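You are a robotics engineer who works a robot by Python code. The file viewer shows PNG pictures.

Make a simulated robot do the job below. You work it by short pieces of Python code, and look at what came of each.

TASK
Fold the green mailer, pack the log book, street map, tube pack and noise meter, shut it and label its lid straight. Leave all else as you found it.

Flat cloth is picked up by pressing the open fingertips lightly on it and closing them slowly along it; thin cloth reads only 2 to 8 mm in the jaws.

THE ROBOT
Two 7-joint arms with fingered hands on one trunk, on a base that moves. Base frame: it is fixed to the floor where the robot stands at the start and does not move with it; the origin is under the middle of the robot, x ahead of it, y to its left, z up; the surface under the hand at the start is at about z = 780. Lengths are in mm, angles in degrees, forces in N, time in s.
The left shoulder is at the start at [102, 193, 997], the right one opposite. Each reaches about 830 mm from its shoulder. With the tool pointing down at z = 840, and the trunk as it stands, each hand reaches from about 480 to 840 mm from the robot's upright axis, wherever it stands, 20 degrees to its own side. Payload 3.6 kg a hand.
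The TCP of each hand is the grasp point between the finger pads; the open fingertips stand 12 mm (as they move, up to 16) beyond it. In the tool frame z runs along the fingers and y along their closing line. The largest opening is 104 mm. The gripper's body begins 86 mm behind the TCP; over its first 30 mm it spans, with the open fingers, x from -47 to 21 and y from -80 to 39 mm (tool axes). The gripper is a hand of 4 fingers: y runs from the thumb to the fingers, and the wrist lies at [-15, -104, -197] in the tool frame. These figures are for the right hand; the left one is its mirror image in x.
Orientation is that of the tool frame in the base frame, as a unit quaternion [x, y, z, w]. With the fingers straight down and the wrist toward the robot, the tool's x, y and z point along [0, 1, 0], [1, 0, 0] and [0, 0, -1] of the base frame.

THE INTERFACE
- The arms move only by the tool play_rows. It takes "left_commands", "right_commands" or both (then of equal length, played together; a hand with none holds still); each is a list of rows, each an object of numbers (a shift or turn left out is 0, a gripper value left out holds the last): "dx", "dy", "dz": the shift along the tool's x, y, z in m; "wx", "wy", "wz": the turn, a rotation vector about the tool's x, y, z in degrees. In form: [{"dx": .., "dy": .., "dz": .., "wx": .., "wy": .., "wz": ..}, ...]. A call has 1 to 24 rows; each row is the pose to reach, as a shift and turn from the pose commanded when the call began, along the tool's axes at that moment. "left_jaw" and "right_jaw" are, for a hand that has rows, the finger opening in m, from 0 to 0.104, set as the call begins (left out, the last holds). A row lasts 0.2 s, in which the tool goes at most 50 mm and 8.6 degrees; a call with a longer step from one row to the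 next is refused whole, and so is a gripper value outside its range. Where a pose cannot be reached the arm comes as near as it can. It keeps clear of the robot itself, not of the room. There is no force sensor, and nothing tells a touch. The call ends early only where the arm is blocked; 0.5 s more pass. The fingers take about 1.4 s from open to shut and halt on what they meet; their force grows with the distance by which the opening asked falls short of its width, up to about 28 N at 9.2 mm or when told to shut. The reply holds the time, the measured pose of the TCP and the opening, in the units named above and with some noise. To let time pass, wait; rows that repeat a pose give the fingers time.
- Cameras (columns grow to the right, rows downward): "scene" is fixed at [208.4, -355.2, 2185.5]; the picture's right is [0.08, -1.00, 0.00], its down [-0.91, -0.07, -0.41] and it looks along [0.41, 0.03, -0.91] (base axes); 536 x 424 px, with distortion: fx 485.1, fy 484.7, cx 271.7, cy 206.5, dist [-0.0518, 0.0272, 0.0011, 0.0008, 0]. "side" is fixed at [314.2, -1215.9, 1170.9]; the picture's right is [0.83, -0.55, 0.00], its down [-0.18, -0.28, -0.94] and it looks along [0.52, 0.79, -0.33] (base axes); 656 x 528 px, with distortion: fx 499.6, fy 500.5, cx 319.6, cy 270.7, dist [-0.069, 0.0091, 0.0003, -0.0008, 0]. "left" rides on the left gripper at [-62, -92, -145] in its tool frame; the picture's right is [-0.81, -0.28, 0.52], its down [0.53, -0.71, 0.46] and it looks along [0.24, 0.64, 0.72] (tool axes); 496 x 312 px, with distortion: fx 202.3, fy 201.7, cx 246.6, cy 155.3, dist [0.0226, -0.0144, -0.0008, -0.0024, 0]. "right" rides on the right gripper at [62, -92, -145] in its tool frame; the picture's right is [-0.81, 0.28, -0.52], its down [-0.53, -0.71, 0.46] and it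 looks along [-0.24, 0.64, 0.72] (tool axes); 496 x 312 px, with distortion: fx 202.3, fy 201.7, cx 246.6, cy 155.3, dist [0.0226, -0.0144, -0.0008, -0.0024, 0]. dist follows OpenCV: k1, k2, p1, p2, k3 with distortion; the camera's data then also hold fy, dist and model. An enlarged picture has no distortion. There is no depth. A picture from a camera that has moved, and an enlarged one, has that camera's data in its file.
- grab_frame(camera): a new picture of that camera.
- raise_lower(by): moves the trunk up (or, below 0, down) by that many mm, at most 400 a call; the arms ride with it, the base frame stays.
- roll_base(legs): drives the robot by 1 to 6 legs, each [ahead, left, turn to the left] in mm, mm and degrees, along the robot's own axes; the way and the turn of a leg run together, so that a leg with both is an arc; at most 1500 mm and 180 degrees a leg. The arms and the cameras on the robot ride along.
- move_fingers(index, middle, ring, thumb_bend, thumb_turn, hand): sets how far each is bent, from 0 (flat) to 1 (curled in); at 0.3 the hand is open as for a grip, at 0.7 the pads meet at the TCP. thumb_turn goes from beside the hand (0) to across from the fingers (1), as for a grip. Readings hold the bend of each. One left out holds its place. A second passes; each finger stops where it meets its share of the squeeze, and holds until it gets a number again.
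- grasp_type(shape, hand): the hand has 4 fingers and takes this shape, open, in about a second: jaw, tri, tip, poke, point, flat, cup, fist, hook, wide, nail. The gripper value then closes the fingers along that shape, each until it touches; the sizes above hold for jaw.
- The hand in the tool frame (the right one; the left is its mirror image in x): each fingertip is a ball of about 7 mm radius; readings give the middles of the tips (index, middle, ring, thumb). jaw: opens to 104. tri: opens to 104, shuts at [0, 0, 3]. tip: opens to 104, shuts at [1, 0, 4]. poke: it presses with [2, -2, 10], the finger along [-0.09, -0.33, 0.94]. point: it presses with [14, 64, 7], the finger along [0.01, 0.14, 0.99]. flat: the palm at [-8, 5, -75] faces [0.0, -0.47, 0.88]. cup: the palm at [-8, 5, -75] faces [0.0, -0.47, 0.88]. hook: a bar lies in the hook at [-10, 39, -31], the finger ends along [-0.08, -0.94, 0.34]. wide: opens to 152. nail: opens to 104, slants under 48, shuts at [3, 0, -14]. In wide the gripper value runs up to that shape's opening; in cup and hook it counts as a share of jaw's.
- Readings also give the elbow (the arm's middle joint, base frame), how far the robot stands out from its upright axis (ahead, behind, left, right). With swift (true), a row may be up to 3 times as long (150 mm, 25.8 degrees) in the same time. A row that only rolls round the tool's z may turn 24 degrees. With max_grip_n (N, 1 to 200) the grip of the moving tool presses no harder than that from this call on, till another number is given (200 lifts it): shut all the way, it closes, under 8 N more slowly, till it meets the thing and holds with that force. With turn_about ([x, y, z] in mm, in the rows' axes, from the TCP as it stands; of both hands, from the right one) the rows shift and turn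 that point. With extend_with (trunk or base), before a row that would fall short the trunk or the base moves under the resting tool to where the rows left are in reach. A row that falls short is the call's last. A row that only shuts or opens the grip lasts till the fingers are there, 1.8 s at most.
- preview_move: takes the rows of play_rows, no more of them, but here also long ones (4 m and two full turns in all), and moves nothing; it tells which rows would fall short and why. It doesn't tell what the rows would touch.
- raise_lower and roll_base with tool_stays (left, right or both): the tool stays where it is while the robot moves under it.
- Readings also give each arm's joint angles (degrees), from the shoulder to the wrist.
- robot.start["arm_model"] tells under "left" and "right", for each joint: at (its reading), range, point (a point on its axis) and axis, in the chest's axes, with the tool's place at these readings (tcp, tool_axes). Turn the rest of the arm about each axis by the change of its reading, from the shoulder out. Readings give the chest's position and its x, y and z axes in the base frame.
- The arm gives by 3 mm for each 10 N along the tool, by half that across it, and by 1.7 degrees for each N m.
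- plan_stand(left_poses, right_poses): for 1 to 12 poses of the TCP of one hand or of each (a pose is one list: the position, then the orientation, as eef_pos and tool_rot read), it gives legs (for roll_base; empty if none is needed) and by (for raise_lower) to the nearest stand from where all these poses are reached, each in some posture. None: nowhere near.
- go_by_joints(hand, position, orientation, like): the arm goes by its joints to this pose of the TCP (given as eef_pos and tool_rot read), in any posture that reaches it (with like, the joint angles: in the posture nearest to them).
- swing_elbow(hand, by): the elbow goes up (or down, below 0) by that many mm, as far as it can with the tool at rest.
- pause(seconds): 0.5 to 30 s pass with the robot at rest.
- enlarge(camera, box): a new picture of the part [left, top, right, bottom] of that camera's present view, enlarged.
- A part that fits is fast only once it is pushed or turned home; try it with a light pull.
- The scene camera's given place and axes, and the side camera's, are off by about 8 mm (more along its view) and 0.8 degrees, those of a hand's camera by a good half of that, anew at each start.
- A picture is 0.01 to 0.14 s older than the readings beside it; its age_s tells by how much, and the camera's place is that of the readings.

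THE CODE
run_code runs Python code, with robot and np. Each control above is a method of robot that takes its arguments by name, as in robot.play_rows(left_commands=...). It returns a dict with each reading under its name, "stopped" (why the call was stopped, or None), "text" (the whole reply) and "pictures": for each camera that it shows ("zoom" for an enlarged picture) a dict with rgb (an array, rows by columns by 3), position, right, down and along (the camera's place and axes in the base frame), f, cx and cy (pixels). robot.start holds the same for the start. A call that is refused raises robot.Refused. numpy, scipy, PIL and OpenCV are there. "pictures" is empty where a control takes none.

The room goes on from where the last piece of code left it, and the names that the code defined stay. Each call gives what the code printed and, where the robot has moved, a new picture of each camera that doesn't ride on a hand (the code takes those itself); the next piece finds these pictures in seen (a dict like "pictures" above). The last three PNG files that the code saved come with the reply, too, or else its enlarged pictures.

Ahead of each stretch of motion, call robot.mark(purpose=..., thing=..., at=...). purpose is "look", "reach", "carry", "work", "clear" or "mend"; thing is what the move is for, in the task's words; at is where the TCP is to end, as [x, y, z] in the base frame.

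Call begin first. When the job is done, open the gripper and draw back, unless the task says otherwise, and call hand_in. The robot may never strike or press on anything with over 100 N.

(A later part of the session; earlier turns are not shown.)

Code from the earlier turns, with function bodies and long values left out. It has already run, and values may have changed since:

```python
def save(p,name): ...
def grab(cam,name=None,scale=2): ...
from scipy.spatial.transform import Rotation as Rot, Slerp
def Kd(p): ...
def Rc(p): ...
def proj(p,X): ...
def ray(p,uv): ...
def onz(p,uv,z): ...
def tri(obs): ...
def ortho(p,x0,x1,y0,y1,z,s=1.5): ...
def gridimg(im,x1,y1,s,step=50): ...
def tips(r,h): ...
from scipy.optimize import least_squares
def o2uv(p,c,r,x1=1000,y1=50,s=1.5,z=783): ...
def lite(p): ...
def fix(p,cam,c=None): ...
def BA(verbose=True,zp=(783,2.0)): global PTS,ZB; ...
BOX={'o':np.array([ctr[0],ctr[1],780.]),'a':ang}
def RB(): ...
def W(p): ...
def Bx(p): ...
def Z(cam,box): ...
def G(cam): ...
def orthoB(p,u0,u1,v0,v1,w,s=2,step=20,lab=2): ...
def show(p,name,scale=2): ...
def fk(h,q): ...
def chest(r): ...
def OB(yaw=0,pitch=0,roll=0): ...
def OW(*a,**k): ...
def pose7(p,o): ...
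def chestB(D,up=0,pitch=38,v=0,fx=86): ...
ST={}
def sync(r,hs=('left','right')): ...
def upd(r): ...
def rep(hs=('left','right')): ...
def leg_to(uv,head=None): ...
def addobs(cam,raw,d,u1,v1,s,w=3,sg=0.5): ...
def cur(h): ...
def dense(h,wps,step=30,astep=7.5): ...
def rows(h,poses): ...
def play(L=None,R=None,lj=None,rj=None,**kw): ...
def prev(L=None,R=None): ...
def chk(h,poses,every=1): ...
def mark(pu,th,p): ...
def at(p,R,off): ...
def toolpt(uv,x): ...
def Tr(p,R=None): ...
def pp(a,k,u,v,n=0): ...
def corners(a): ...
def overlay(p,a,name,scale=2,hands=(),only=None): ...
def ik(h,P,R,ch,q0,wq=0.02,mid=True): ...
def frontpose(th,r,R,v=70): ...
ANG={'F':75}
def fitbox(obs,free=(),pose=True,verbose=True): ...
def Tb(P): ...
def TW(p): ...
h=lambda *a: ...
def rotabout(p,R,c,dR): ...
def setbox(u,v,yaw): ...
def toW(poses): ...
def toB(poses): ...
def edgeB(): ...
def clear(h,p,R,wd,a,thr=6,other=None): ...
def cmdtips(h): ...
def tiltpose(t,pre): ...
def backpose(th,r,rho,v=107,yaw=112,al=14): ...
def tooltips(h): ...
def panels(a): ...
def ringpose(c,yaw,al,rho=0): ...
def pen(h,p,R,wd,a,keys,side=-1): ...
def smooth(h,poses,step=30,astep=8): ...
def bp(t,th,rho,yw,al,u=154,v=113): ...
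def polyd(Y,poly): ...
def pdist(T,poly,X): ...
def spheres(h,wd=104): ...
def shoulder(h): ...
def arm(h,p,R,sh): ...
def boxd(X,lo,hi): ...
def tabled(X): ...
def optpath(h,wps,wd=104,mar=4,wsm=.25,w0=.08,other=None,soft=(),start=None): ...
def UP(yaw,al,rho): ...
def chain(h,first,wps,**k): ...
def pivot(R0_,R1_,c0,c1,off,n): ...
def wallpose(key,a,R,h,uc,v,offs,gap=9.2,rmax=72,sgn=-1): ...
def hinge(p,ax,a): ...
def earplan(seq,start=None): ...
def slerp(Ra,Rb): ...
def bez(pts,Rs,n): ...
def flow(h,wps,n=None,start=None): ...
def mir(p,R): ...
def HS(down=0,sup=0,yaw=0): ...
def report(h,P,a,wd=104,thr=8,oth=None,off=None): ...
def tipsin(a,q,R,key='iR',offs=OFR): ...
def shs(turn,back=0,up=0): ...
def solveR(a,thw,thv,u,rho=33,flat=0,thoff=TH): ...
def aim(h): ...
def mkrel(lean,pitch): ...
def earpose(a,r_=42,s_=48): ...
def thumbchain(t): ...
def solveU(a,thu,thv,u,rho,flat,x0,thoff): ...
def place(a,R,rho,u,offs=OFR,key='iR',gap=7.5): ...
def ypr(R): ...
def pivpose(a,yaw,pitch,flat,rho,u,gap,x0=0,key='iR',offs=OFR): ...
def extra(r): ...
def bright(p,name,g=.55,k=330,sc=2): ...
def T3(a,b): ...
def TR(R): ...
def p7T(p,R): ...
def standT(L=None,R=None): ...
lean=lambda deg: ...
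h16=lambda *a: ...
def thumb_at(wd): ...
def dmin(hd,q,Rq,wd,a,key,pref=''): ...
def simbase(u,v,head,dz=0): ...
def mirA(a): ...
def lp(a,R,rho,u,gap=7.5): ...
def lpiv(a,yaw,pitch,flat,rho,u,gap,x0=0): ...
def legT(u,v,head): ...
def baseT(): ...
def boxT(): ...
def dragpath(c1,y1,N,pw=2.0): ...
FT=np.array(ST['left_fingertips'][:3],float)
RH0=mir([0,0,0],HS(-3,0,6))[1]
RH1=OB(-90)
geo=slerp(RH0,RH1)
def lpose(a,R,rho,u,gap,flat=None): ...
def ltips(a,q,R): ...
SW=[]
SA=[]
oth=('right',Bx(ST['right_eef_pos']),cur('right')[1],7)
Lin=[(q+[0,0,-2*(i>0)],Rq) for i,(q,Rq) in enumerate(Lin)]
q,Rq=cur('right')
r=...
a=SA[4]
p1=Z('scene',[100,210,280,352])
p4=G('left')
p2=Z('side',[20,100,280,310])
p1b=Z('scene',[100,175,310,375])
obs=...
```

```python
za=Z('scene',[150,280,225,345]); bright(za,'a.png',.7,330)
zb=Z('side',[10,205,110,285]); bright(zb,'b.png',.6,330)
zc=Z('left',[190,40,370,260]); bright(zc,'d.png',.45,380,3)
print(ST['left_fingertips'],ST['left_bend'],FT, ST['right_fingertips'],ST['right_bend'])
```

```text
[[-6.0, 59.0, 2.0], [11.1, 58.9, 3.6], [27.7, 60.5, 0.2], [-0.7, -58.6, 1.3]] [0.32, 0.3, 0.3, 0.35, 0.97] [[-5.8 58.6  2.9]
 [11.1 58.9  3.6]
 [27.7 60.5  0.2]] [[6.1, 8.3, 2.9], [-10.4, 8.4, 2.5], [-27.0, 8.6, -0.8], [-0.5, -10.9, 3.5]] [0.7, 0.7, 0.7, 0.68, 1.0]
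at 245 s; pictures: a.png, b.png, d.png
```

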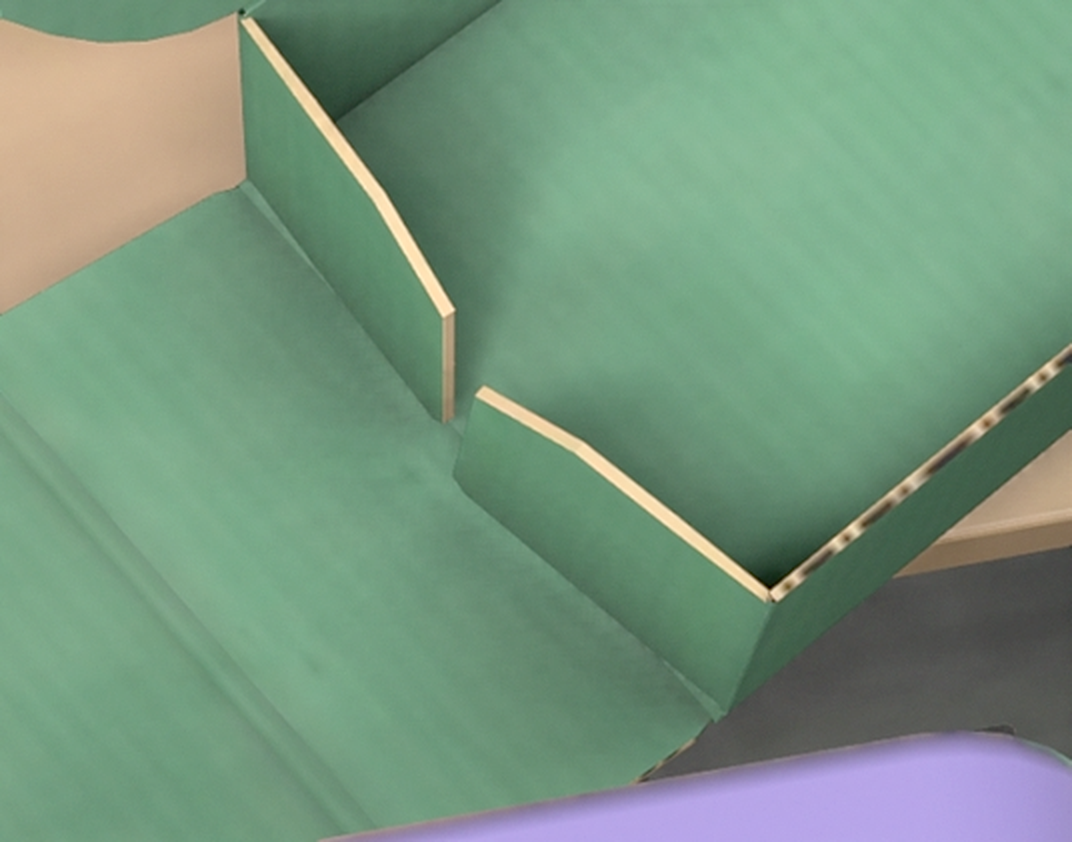

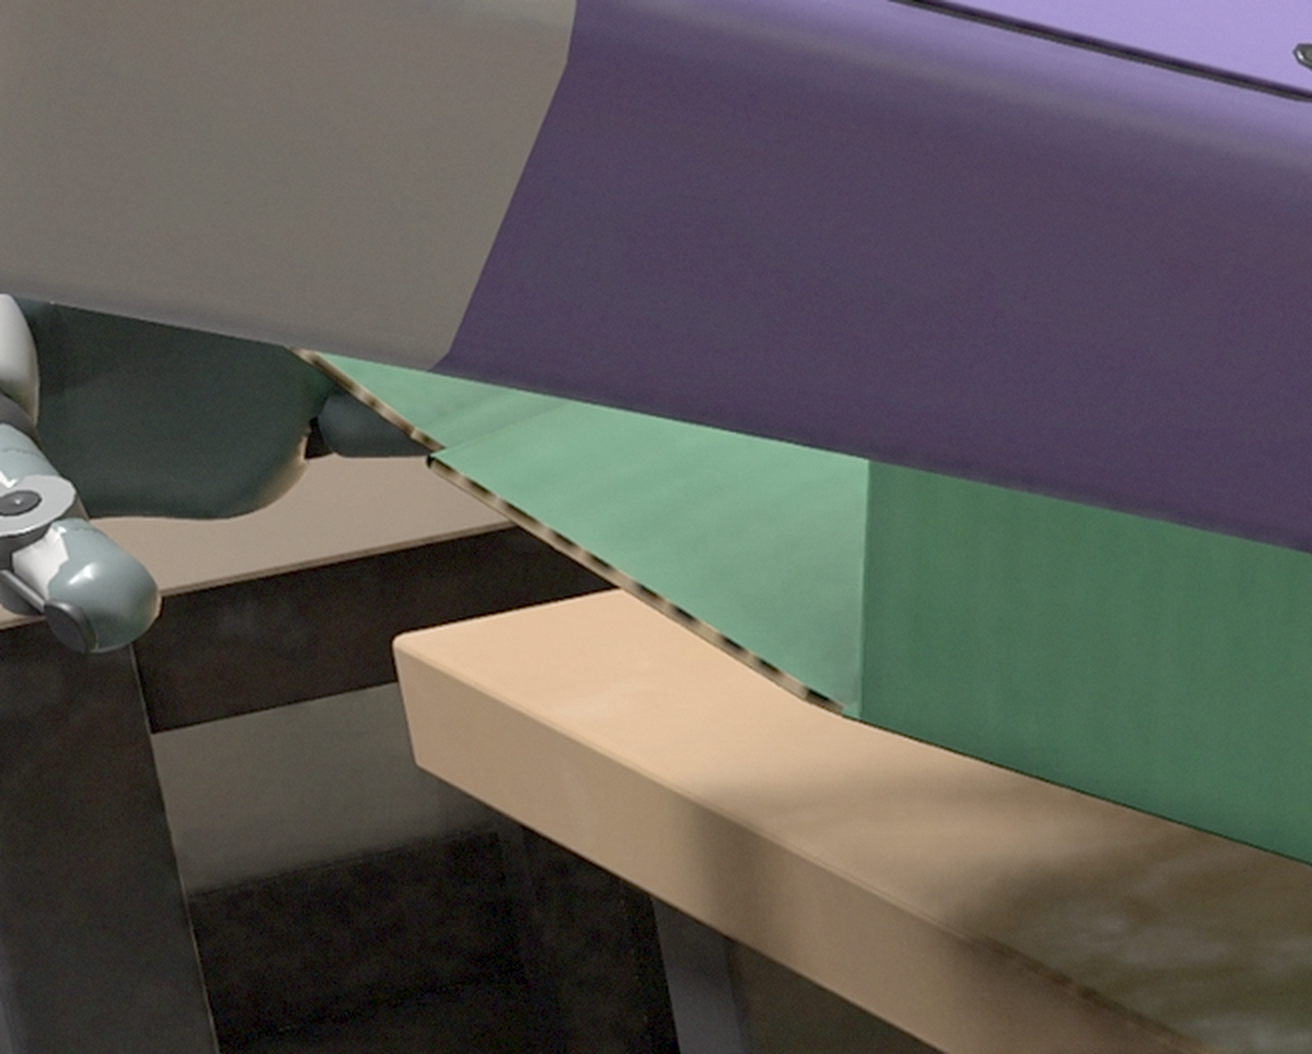

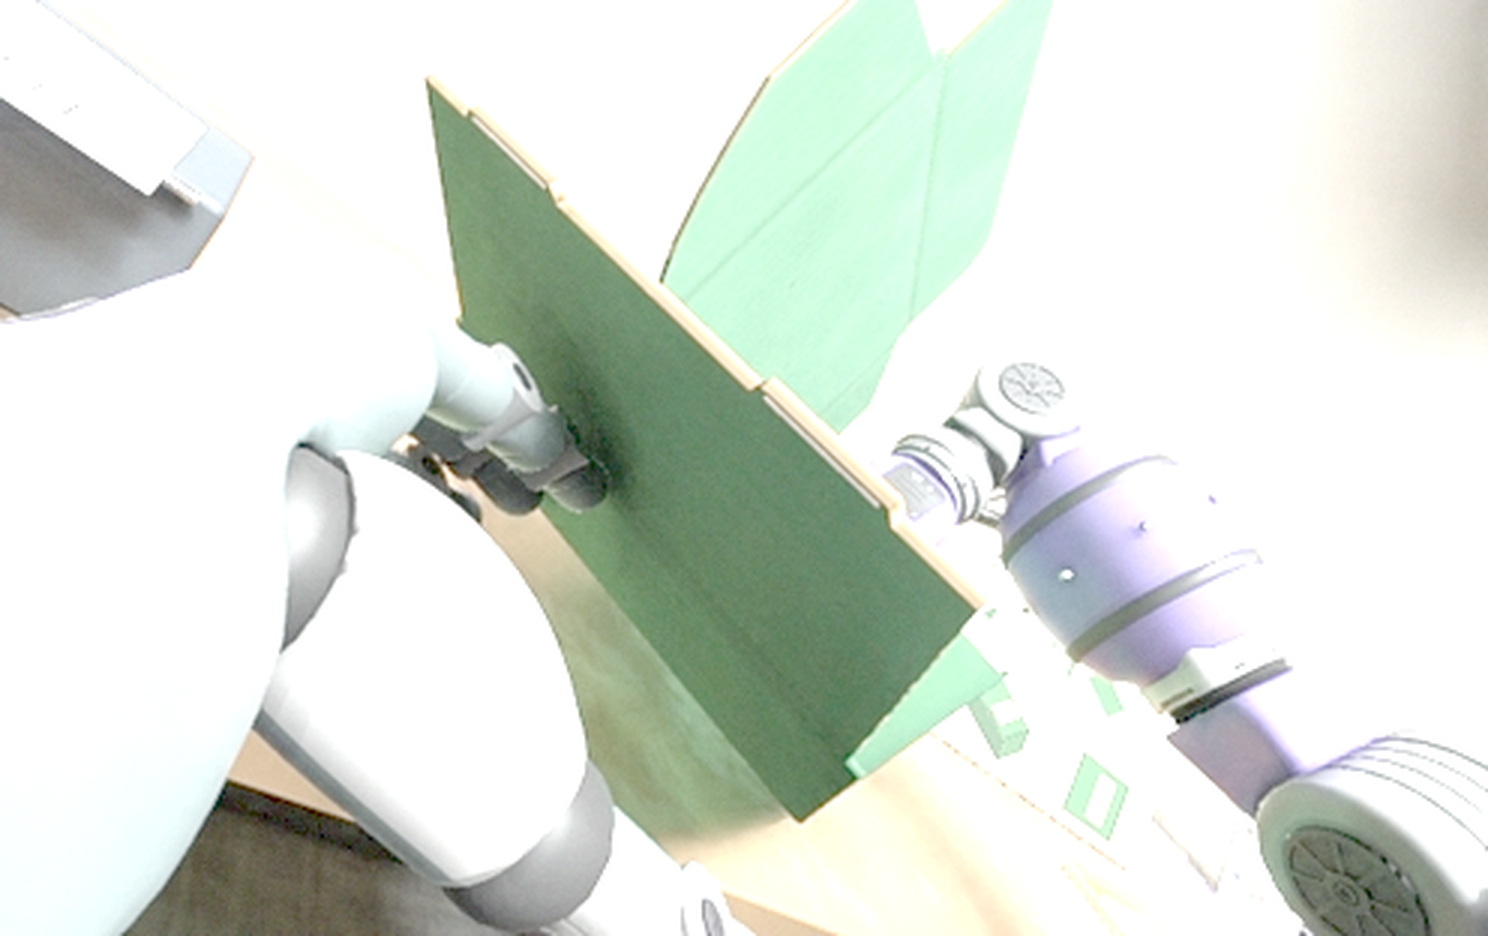

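```python
h3=lambda *a:np.array(a)/3-.5
obs=[(p1,h(266,347),'dL',279,180,0),(p1,h(126,645),'iL',73.3,280.6),(p1,h(258,565),'oL',80.5,201.5),(p1,h(1018,362),'F',-155,-123.3,0),(p1,h(391,229),'dL',302,115,0),
(za,h(242,15),'B',154.5,123.3,0),(za,h(773,598),'F',-155,123.3,0),(za,h(450,313),'eBL',137,197.4,0),(za,h(481,392),'eFL',-137,197.4,0),(za,h(724,715),'F',-77.5,123.3,-1.5),(za,h(454,477),'eFL',-87,197.4,-1.5),(za,h(447,421),'eBL',87,197.4,0),
(zc,h3(428,77),'iL',73.3,280.6,0),(zc,h3(985,607),'iL',-73.3,280.6,0),(zc,h3(848,772),'oL',-80.5,201.5,-1.5),(zc,h3(458,320),'oL',80.5,201.5,-1.5),(zc,h3(802,822),'oL',-80.5,126.5,-1.5),
(zb,h(430,460),'oL',-80.5,201.5,0),(zb,h(858,720),'base',-80,124,-1.5),(p2,h(866,988),'oR',-80.5,-126.5,-1.5),(p2,h(997,854),'oR',80.5,-126.5,-1.5),(p2,h(443,251),'dL',279,180,0),(p2,h(590,227),'lid',309,115,0)]
fitbox(obs,['F','B','eFL','eBL','rx','ry','dz','oL','iL']); rep()
print(ltips(ANG,Bx(ST['left_eef_pos']),cur('left')[1]).round(1)); print(corners(ANG)['base'].round(1))
T=panels(ANG)['oL'][0]
for k,s_ in(('eFL',-1),('eBL',1)):
    X=pp(ANG,k,s_*82.5,193,-1.5); print(k,((X-T[:3,3])@T[:3,:3]).round(1))
overlay(za,ANG,'a.png'); overlay(zb,ANG,'b.png',only=['base','F','eFL','iL','oL'])
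```

```text
box in table frame [ -6.6 122.6   0. ] yaw 33.89 {'F': 85.5, 'tilt': 0.0, 'B': 86.9, 'lid': 0.0, 'oL': 17.1, 'eBL': 85.7, 'rx': 15.5, 'ry': 0.1, 'dz': 35.1, 'eBR': 90.0, 'oR': 90.0, 'eFR': 92.0, 'eFL': 80.7, 'iR': 180.0, 'sR': 90.0, 'iL': 5.2} res mm [ 0.2  0.3 -0.5  3.7  0.   1.1  2.4  0.8  1.   0.8 -0.7 -1.2 -1.5 -0.9 -1.2 -1.1 -0.5 -0.6  0.2  0.6 -0.1  0.1 -0.4 -1.4  2.2  0.3 -1.2 -2.3  0.9  1.4 -0.6
  0.5 -1.7  1.5  1.3 -1.  -0.6  0.2  0.9 -1.5  0.3  1.   0.4 -0.1 -0.1 -0.3]
left tcp [-35.3 221.5  97.7] err [ 0.8  2.2 -0.4] rot err [ 0.2 -0.1  0.4] w 93.9 jaw q [ 15.  35.   1. 126. 104. -36.  10.] el [-297.  610.   65.]
   tips [[17.2, 198.3, 112.9], [20.2, 198.7, 96.0], [26.3, 203.1, 80.7], [-89.9, 240.8, 88.5]]
right tcp [  -1.2 -126.3   32.8] err [ 0.  -1.2  3. ] rot err [ 0.6 -0.1 -0.1] w 5.8 jaw q [  92.   32.  -38.   58.   88. -106.  -92.] el [-261. -159.  195.]
   tips [[-7.5, -118.0, 30.1], [9.0, -117.7, 30.3], [25.7, -117.3, 33.3], [-0.6, -137.1, 29.2]]
t 237.1 base [70.8, -310.3, 29.0] chest [-392.8  249.   327.8]
[[ 16.3   4.2  -6.5]
 [ 20.   -5.2 -20.1]
 [ 26.2 -11.2 -34.8]]
[[ -79.  -122.3    3. ]
 [  79.  -122.3    2.8]
 [  79.   121.4   70.6]
 [ -79.   121.4   70.8]]
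eFL [-10.9 138.2   5.6]
eBL [  9.9 132.    5.9]
at 245 s; pictures: a.png, b.png
```

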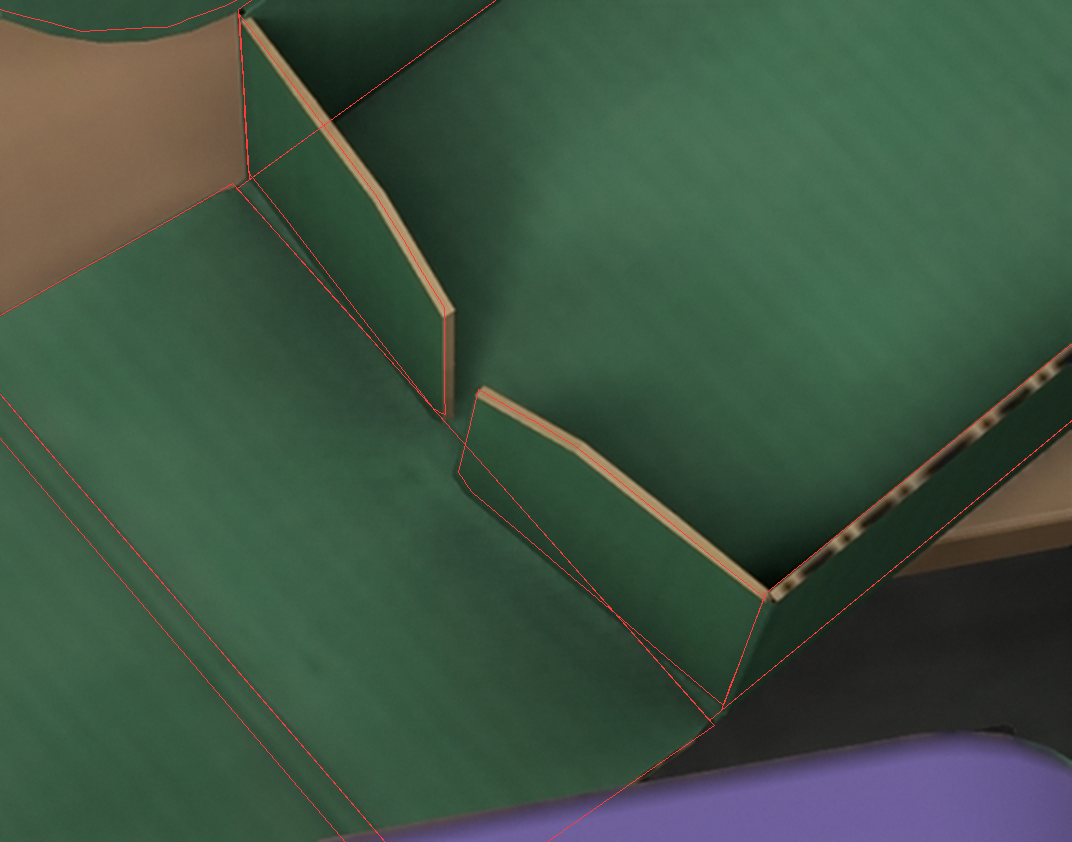

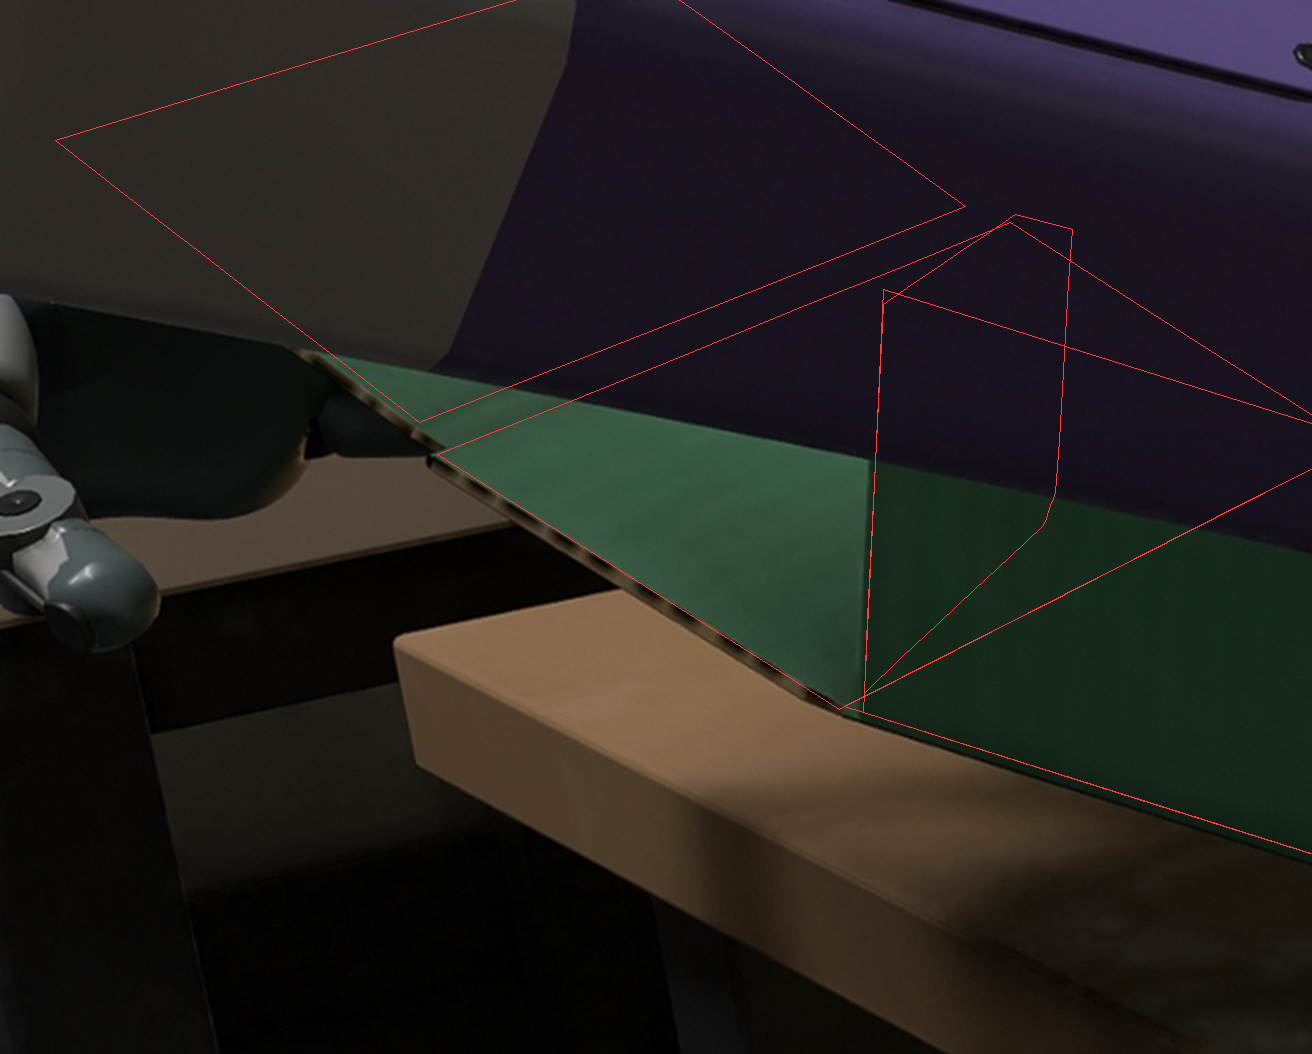

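```python
PH0=15.5; cnr=pp(ANG,'base',0,-128,-1.5); print('pivot',cnr.round(1))
BOX['o']=W([0,cnr[1]+128,0]); ANG.update(rx=0,ry=0,dz=0); PV=np.array([0,-128,0.]); rxx=lambda d:Rot.from_euler('x',d,degrees=True)
qR,RR=cur('right'); qL,RL=cur('left'); RLflat=rxx(-PH0)*RL
print('now',ltips(ANG,*rotabout(Bx(ST['left_eef_pos']),RL,PV,rxx(-PH0))).round(1))
UC=0; Rp=[];Lp=[];AA=[]; sl_=slerp(RL,geo(.16))
for ph,th,al,rho,u,t in [(14.5,17.5,6,22,11,0),(12.5,19,7,40,5,0),(9.5,24,9,52,1,0),(6,32,12,55,UC,0),(2.5,42,14,54,UC,0),(0,53,16,53,UC,0)]:
    a=dict(ANG,oL=th,iL=al); q=lpose(a,rxx(-ph)*RL,rho,u,7); AA.append(a); print(clear('left',*q,104,a,6),end=' | ')
    Lp.append(rotabout(*q,PV,rxx(ph))); Rp.append(rotabout(qR,RR,PV,rxx(ph-PH0-.7*(1-ph/PH0))))
    print((Lp[-1][0]+Lp[-1][1].apply(FT[0])).round(),Rp[-1][0].round(1))
a=dict(AA[-1]); print(clear('right',*Rp[-1],6,a,30)); prev(L=Lp,R=Rp)
```

```text
pivot [  -0.  -123.4    1. ]
now [[ 16.4   4.8  -5.6]
 [ 20.1  -4.6 -19.2]
 [ 26.2 -10.6 -33.9]]
iL/ix0:-3 | [ 11. 209. 117.] [  -1.2 -129.1   29.8]
iL/ix0:-3 | [  5. 225. 119.] [  -1.2 -128.    29.8]
iL/ix0:-3 | [  1. 234. 119.] [  -1.2 -126.4   29.8]
iL/ix0:-3 | [  0. 230. 117.] [  -1.2 -124.5   29.6]
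iL/ix0:-3 | [  0. 218. 113.] [  -1.2 -122.6   29.4]
iL/ix0:-3 | [  0. 200. 115.] [  -1.2 -121.3   29.1]
base/md0:11 eFR/ix0:-1 eBR/md0:2 oR/th1:-5 sR/th1:-5 iR/ix0:-2 table/md0:14
every row is in reach
left fingertips at the last pose, as now bent (base frame): [[410.0, -20.0, 893.0], [419.0, -11.0, 878.0], [419.0, -4.0, 863.0], [314.0, -65.0, 870.0]]
right fingertips at the last pose, as now bent (base frame): [[650.0, -226.0, 805.0], [660.0, -213.0, 805.0], [671.0, -200.0, 807.0], [668.0, -233.0, 810.0]]
at 247 s; pictures: scene, side
```

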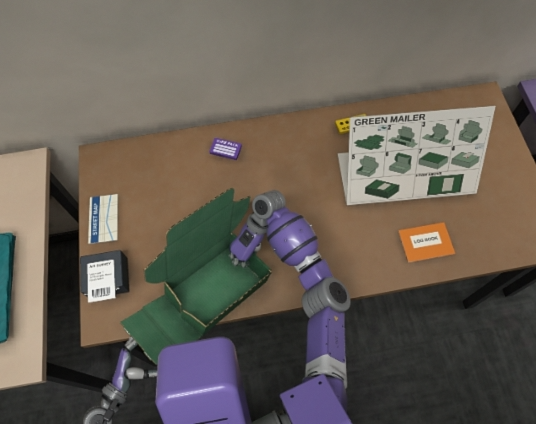

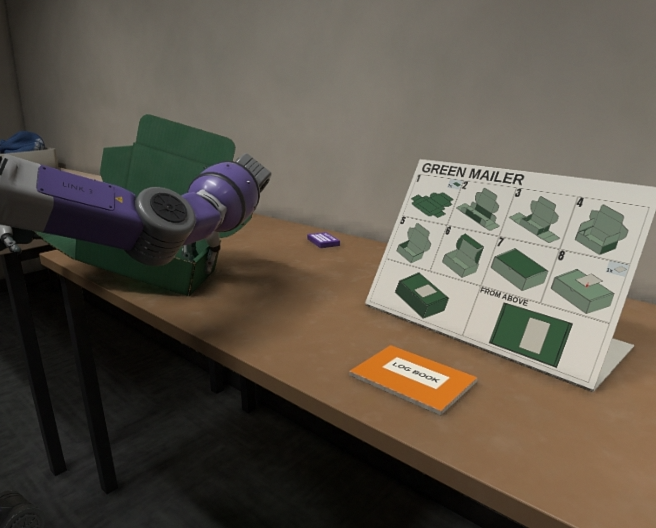

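```python
mark('mend','green mailer left side wall',Lp[-1][0])
r=play(L=Lp,R=Rp); extra(r); rep(); print(ST['left_fingertips'],ST['right_fingertips'])
ANG.update(AA[-1])
p1=Z('scene',[100,190,300,350]); overlay(p1,ANG,'a.png',hands=('left','right'))
p2=Z('side',[20,120,260,310]); overlay(p2,ANG,'b.png',scale=1.6)
p4=G('left'); overlay(p4,ANG,'d.png',hands=('left',),only=['base','F','iL','oL'])
```

```text
left tcp [-52.3 225.   99.2] err [-0.6  0.4 -0.5] rot err [ 0.1 -0.1  0.4] w 93.9 jaw q [ 10.  35.   4. 128. 104. -37.   9.] el [-313.  612.   69.]
   tips [[-10.1, 202.7, 111.8], [3.2, 202.1, 97.6], [9.3, 206.5, 82.3], [-106.9, 244.2, 89.9]]
right tcp [  -2.4 -121.3   32.6] err [-1.2 -0.   3.5] rot err [ 0.7 -0.2 -0.1] w 5.7 jaw q [  91.   33.  -44.   73.   78. -104.  -80.] el [-266. -167.  192.]
   tips [[-8.6, -113.9, 27.5], [6.8, -112.1, 26.9], [24.1, -112.7, 29.5], [-1.9, -132.3, 31.9]]
t 249.5 base [70.8, -310.3, 29.0] chest [-392.5  245.2  327.5]
[[-5.5, 48.8, 4.9], [11.1, 58.9, 3.6], [27.7, 60.5, 0.2], [-0.7, -58.6, 1.3]] [[6.0, 8.6, 3.0], [-9.4, 10.3, 2.9], [-26.6, 8.8, 0.4], [-0.4, -10.4, 3.6]]
at 252 s; pictures: scene, side, a.png, b.png, d.png
```

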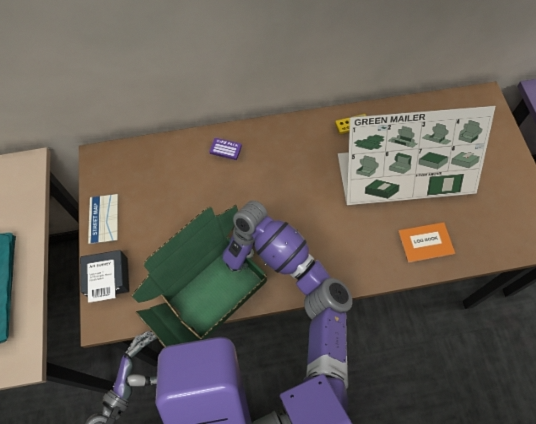

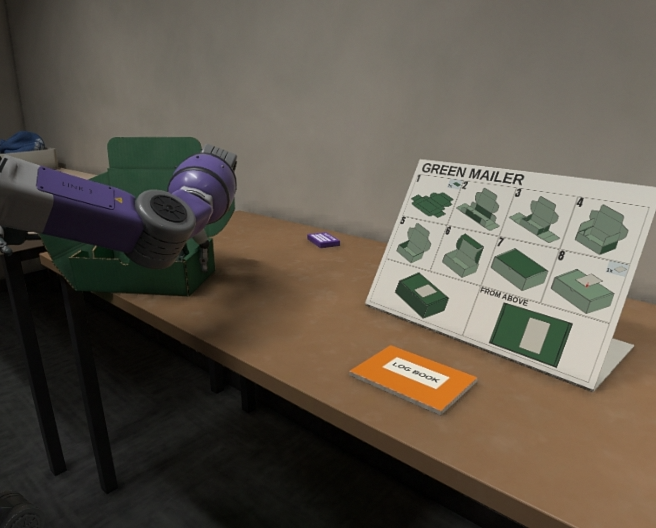

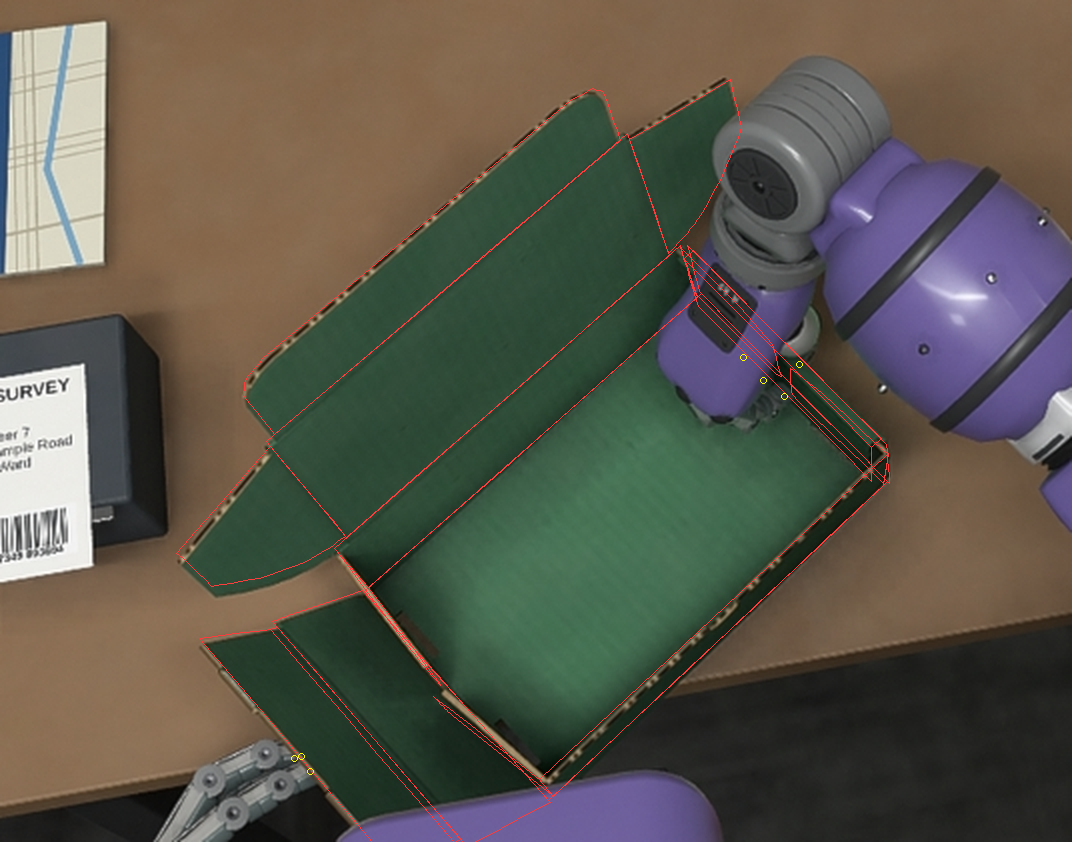

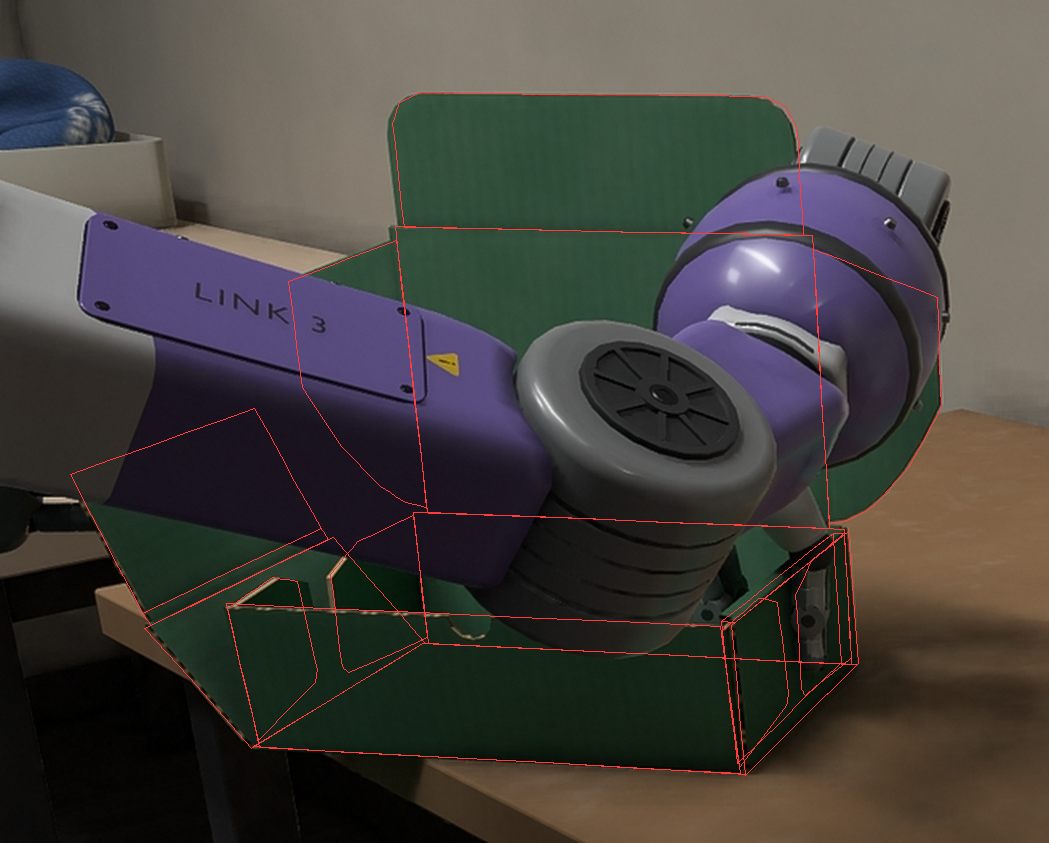

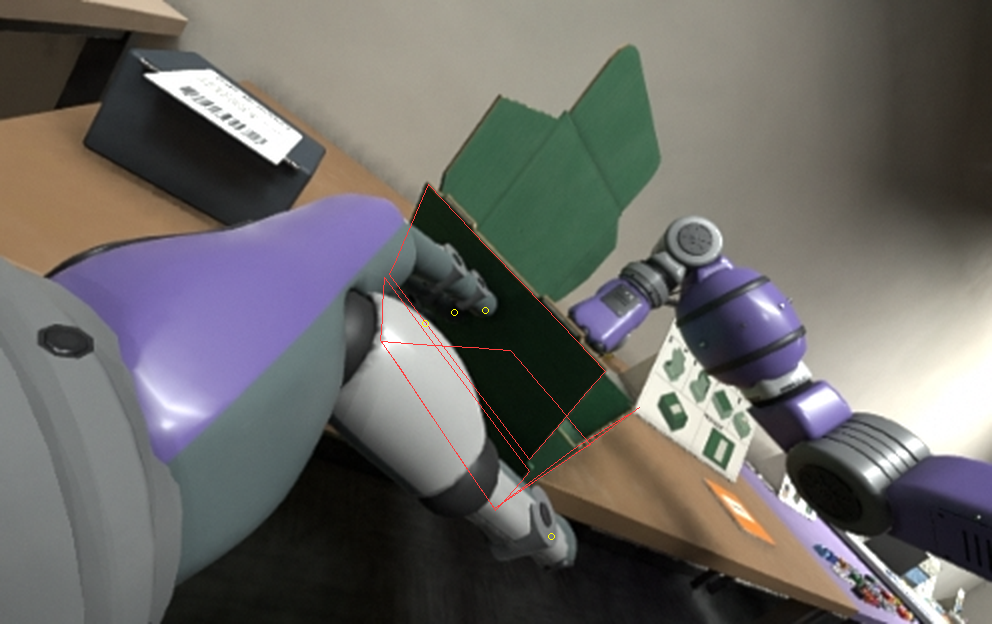

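```python
SW=[];SA=[]; UC=-2
for th,al,fr,rho,gap in [(66,17,.24,52,7.2),(78,18,.32,51,7.2),(90,19,.41,51,7),(90.5,34,.50,51,6.5),(90.5,52,.60,52,6.5),(90.5,70,.70,53,6.5),(90.5,88,.81,54,6.5),(90.5,105,.90,56,6.5),(90.5,121,.97,58,6.5),(90.5,135,1,61,6.5)]:
    a=dict(ANG,oL=th,iL=al,sL=min(max(al*.6,al-8),88),eFL=90,eBL=90)
    R=geo(fr); q=lpose(a,R,rho,UC-6*max(0,fr-.5)*2,gap,-3 if al<110 else None); SW.append(q); SA.append(a)
    print(th,al,ltips(a,*q).round().tolist(),'push in tool',q[1].inv().apply(panels(a)['iL'][0][:3,2]).round(2))
oth=('right',Bx(ST['right_eef_pos']),cur('right')[1],7)
report('left',SW,SA,thr=12,oth=oth,off=FT[0]); prev(L=smooth('left',SW,40))
mark('work','green mailer left side wall',SW[3][0])
r=play(L=smooth('left',SW[:4],18)); extra(r); rep(); print(ST['left_fingertips'],ST['right_fingertips'])
a=SA[3]
p1=Z('scene',[100,190,300,350]); overlay(p1,a,'a.png',hands=('left','right'))
p2=Z('side',[20,120,260,310]); overlay(p2,a,'b.png',scale=1.6)
p4=G('left'); overlay(p4,a,'d.png',hands=('left',),only=['base','F','iL','oL'])
```

```text
66 17 [[-2.0, 52.0, -7.0], [3.0, 37.0, -11.0], [11.0, 23.0, -19.0]] push in tool [-0.3  0.4  0.9]
78 18 [[-2.0, 51.0, -7.0], [5.0, 36.0, -9.0], [15.0, 23.0, -13.0]] push in tool [-0.1  0.5  0.9]
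90 19 [[-2.0, 51.0, -7.0], [7.0, 37.0, -9.0], [19.0, 25.0, -13.0]] push in tool [-0.1  0.5  0.9]
90.5 34 [[-2.0, 51.0, -6.0], [9.0, 39.0, -8.0], [22.0, 29.0, -13.0]] push in tool [-0.1  0.4  0.9]
90.5 52 [[-3.0, 52.0, -7.0], [11.0, 42.0, -8.0], [25.0, 35.0, -13.0]] push in tool [-0.1  0.2  1. ]
90.5 70 [[-4.0, 53.0, -6.0], [11.0, 47.0, -8.0], [27.0, 42.0, -14.0]] push in tool [-0.1  0.   1. ]
90.5 88 [[-6.0, 54.0, -6.0], [11.0, 51.0, -8.0], [27.0, 49.0, -14.0]] push in tool [-0.1 -0.2  1. ]
90.5 105 [[-7.0, 56.0, -7.0], [10.0, 55.0, -8.0], [26.0, 55.0, -14.0]] push in tool [-0.1 -0.4  0.9]
90.5 121 [[-8.0, 58.0, -8.0], [9.0, 59.0, -7.0], [26.0, 58.0, -9.0]] push in tool [ 0.1 -0.6  0.8]
90.5 135 [[-8.0, 61.0, -7.0], [9.0, 62.0, -7.0], [26.0, 60.0, -10.0]] push in tool [ 0.  -0.7  0.7]
0 [-51. 199. 110.] [ -2. 172. 128.] D 301 q6 33 ballT 256 iL/ix0:-2
1 [-47. 177. 113.] [ -2. 144. 133.] D 305 q6 39 ballT 229 iL/ix0:-2
2 [-43. 153. 116.] [ -2. 115. 134.] D 287 q6 51 ballT 215 iL/ix0:-2
3 [-40. 142. 112.] [ -2.  99. 128.] D 274 q6 64 ballT 209 iL/ix0:-3
4 [-33. 132. 102.] [ -3.  84. 118.] D 272 q6 74 ballT 201 iL/ix0:-3
5 [-22. 126.  90.] [ -4.  72. 104.] D 286 q6 76 ballT 189 iL/ix0:-3
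6 [-10. 123.  77.] [-6. 65. 86.] D 316 q6 77 ballT 173 iL/ix0:-3
7 [ -2. 122.  65.] [-7. 63. 68.] D 347 q6 81 ballT 159 iL/ix0:-3
8 [ -4. 124.  54.] [-8. 66. 53.] D 381 q6 86 ballT 146 iL/md0:-2
9 [ -2. 130.  41.] [-8. 71. 38.] D 381 q6 87 ballT 141 iL/ix0:-3
every row is in reach
left fingertips at the last pose, as now bent (base frame): [[501.0, -98.0, 816.0], [521.0, -93.0, 817.0], [532.0, -81.0, 821.0], [425.0, -23.0, 820.0]]
left tcp [-40.6 143.5 112.7] err [-0.9  1.9  0.6] rot err [-0.  -0.4  0.4] w 95.4 jaw q [ 51.  39. -25. 138.  49. -64.  42.] el [-149.  559.   86.]
   tips [[-5.4, 103.2, 128.1], [6.6, 111.1, 119.6], [21.5, 119.7, 114.8], [-83.6, 179.6, 95.9]]
right tcp [  -2.1 -121.3   33.6] err [-0.8  0.   4.5] rot err [ 0.5 -0.1 -0.1] w 5.2 jaw q [  91.   33.  -44.   73.   77. -104.  -80.] el [-266. -167.  192.]
   tips [[-5.9, -113.9, 28.6], [7.2, -112.0, 27.9], [25.5, -112.7, 30.2], [-1.0, -132.1, 33.6]]
t 256.0 base [70.8, -310.3, 29.0] chest [-392.6  245.2  327.5]
[[-6.0, 55.2, 3.5], [10.6, 56.5, 3.8], [27.7, 60.5, 0.2], [-0.7, -58.6, 1.3]] [[3.7, 8.5, 2.9], [-9.4, 10.3, 2.9], [-27.7, 8.8, 0.6], [-0.9, -10.4, 2.9]]
at 258 s; pictures: scene, side, a.png, b.png, d.png
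```

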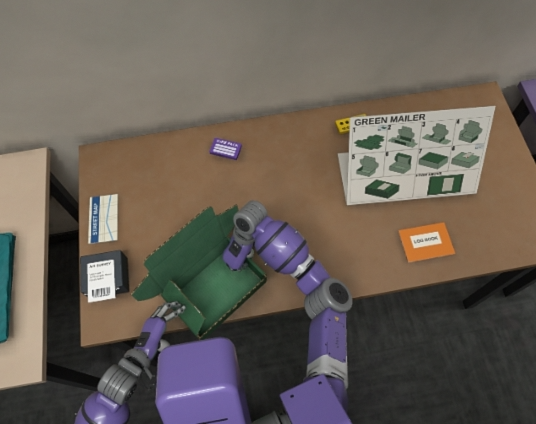

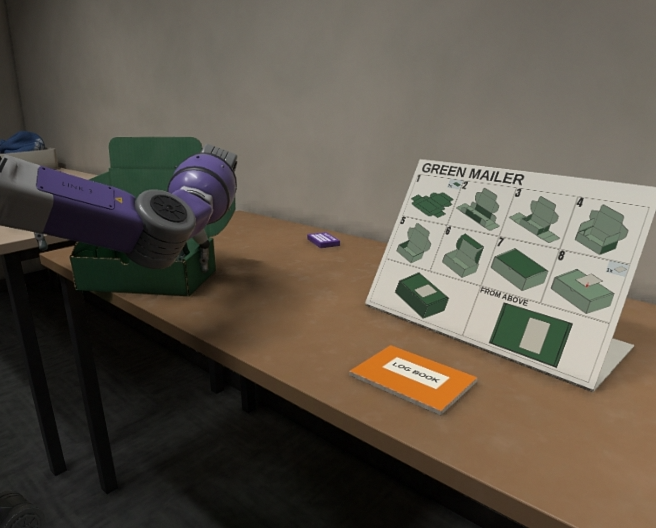

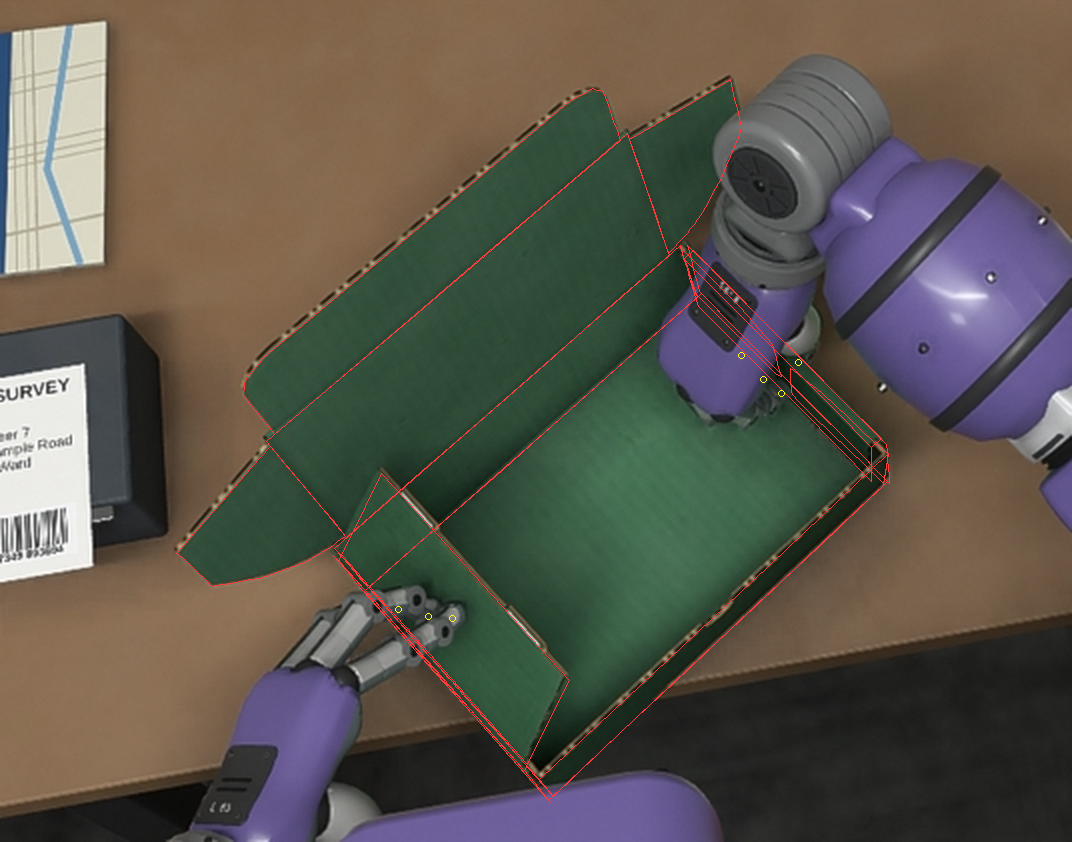

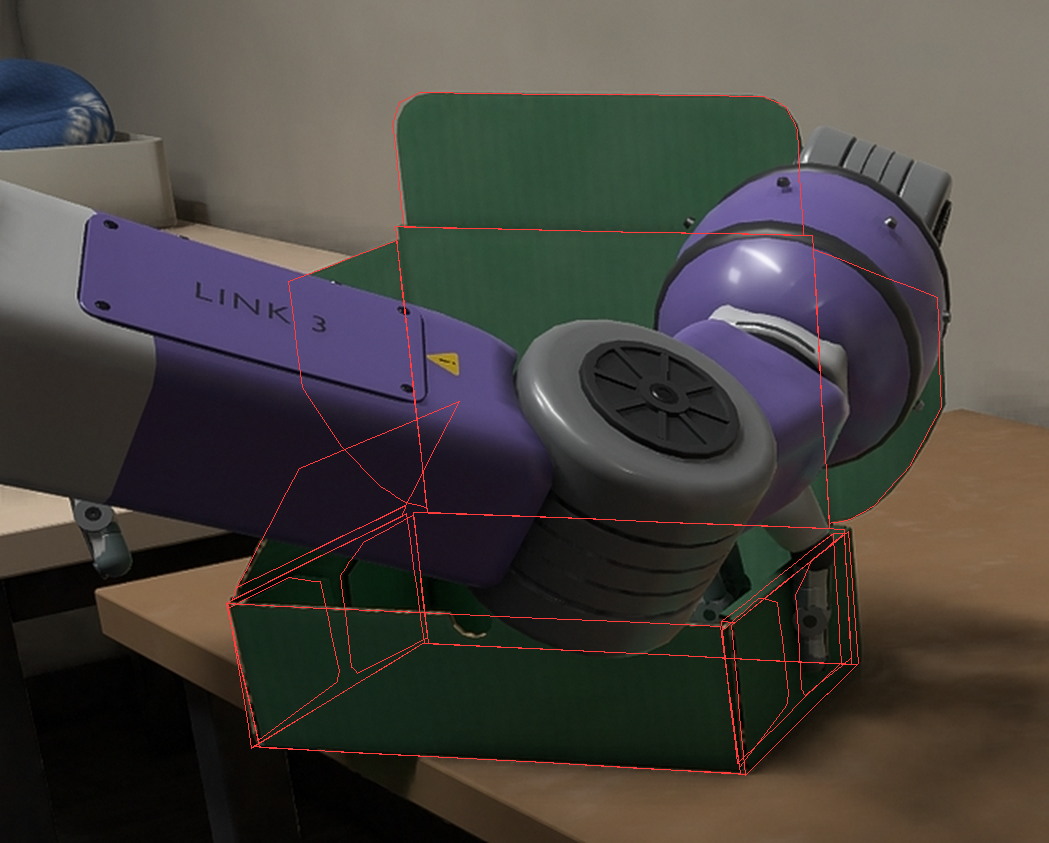

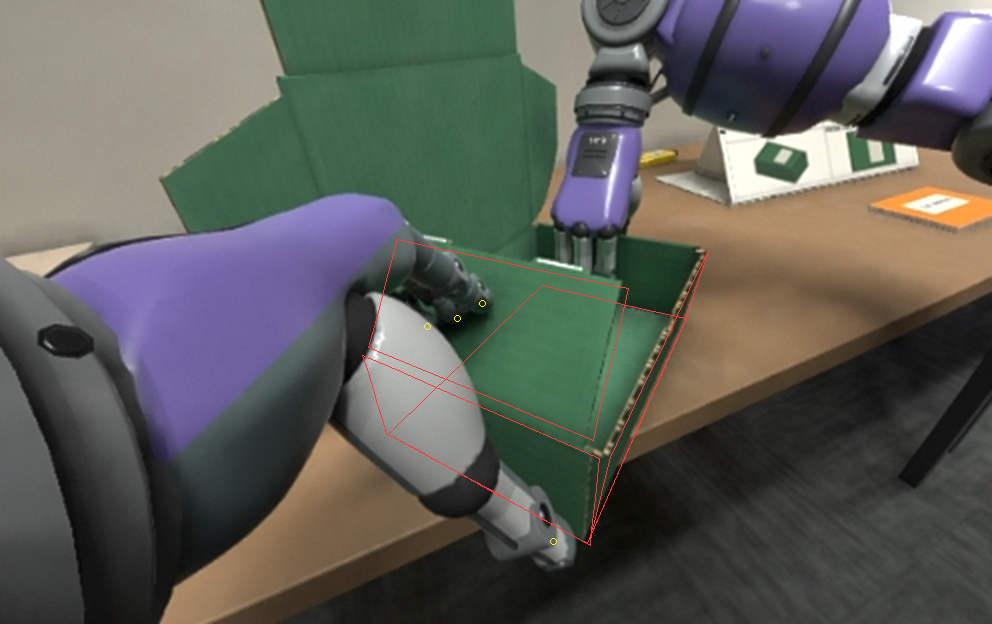

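```python
mark('work','green mailer left inner wall',SW[-1][0])
r=play(L=smooth('left',SW[4:9],16)); extra(r); rep(); print(ST['left_fingertips'],ST['right_fingertips'])
a=SA[8]
p1=Z('scene',[120,220,280,350]); overlay(p1,a,'a.png',hands=('left','right'))
p2=Z('side',[20,180,230,320]); overlay(p2,a,'b.png',scale=1.6,hands=('left',))
p4=G('left'); overlay(p4,a,'d.png',hands=('left',),only=['base','F','iL','oL'])
```

```text
left tcp [ -5.7 124.   56.6] err [-2.  -0.3  2.7] rot err [-0.4  0.1 -0. ] w 93.3 jaw q [ 79.  34. -48. 113.  68. -75.  -7.] el [-60. 498. 144.]
   tips [[-9.9, 67.3, 56.6], [7.1, 65.7, 54.4], [24.0, 64.5, 57.8], [-8.4, 182.5, 52.9]]
right tcp [  -2.1 -121.6   33.5] err [-0.9 -0.3  4.4] rot err [ 0.7 -0.2  0. ] w 5.2 jaw q [  91.   33.  -44.   73.   77. -104.  -80.] el [-266. -167.  192.]
   tips [[-5.9, -114.2, 28.5], [7.1, -112.3, 27.8], [26.3, -112.0, 31.2], [-1.0, -132.3, 33.5]]
t 261.1 base [70.8, -310.3, 29.0] chest [-392.6  244.8  327.5]
[[-6.0, 56.5, 2.6], [11.0, 58.6, 4.2], [27.7, 60.5, 0.2], [-0.7, -58.6, 1.3]] [[3.7, 8.5, 2.9], [-9.4, 10.3, 2.9], [-28.5, 9.4, -0.7], [-0.9, -10.4, 2.9]]
at 263 s; pictures: scene, side, a.png, b.png, d.png
```

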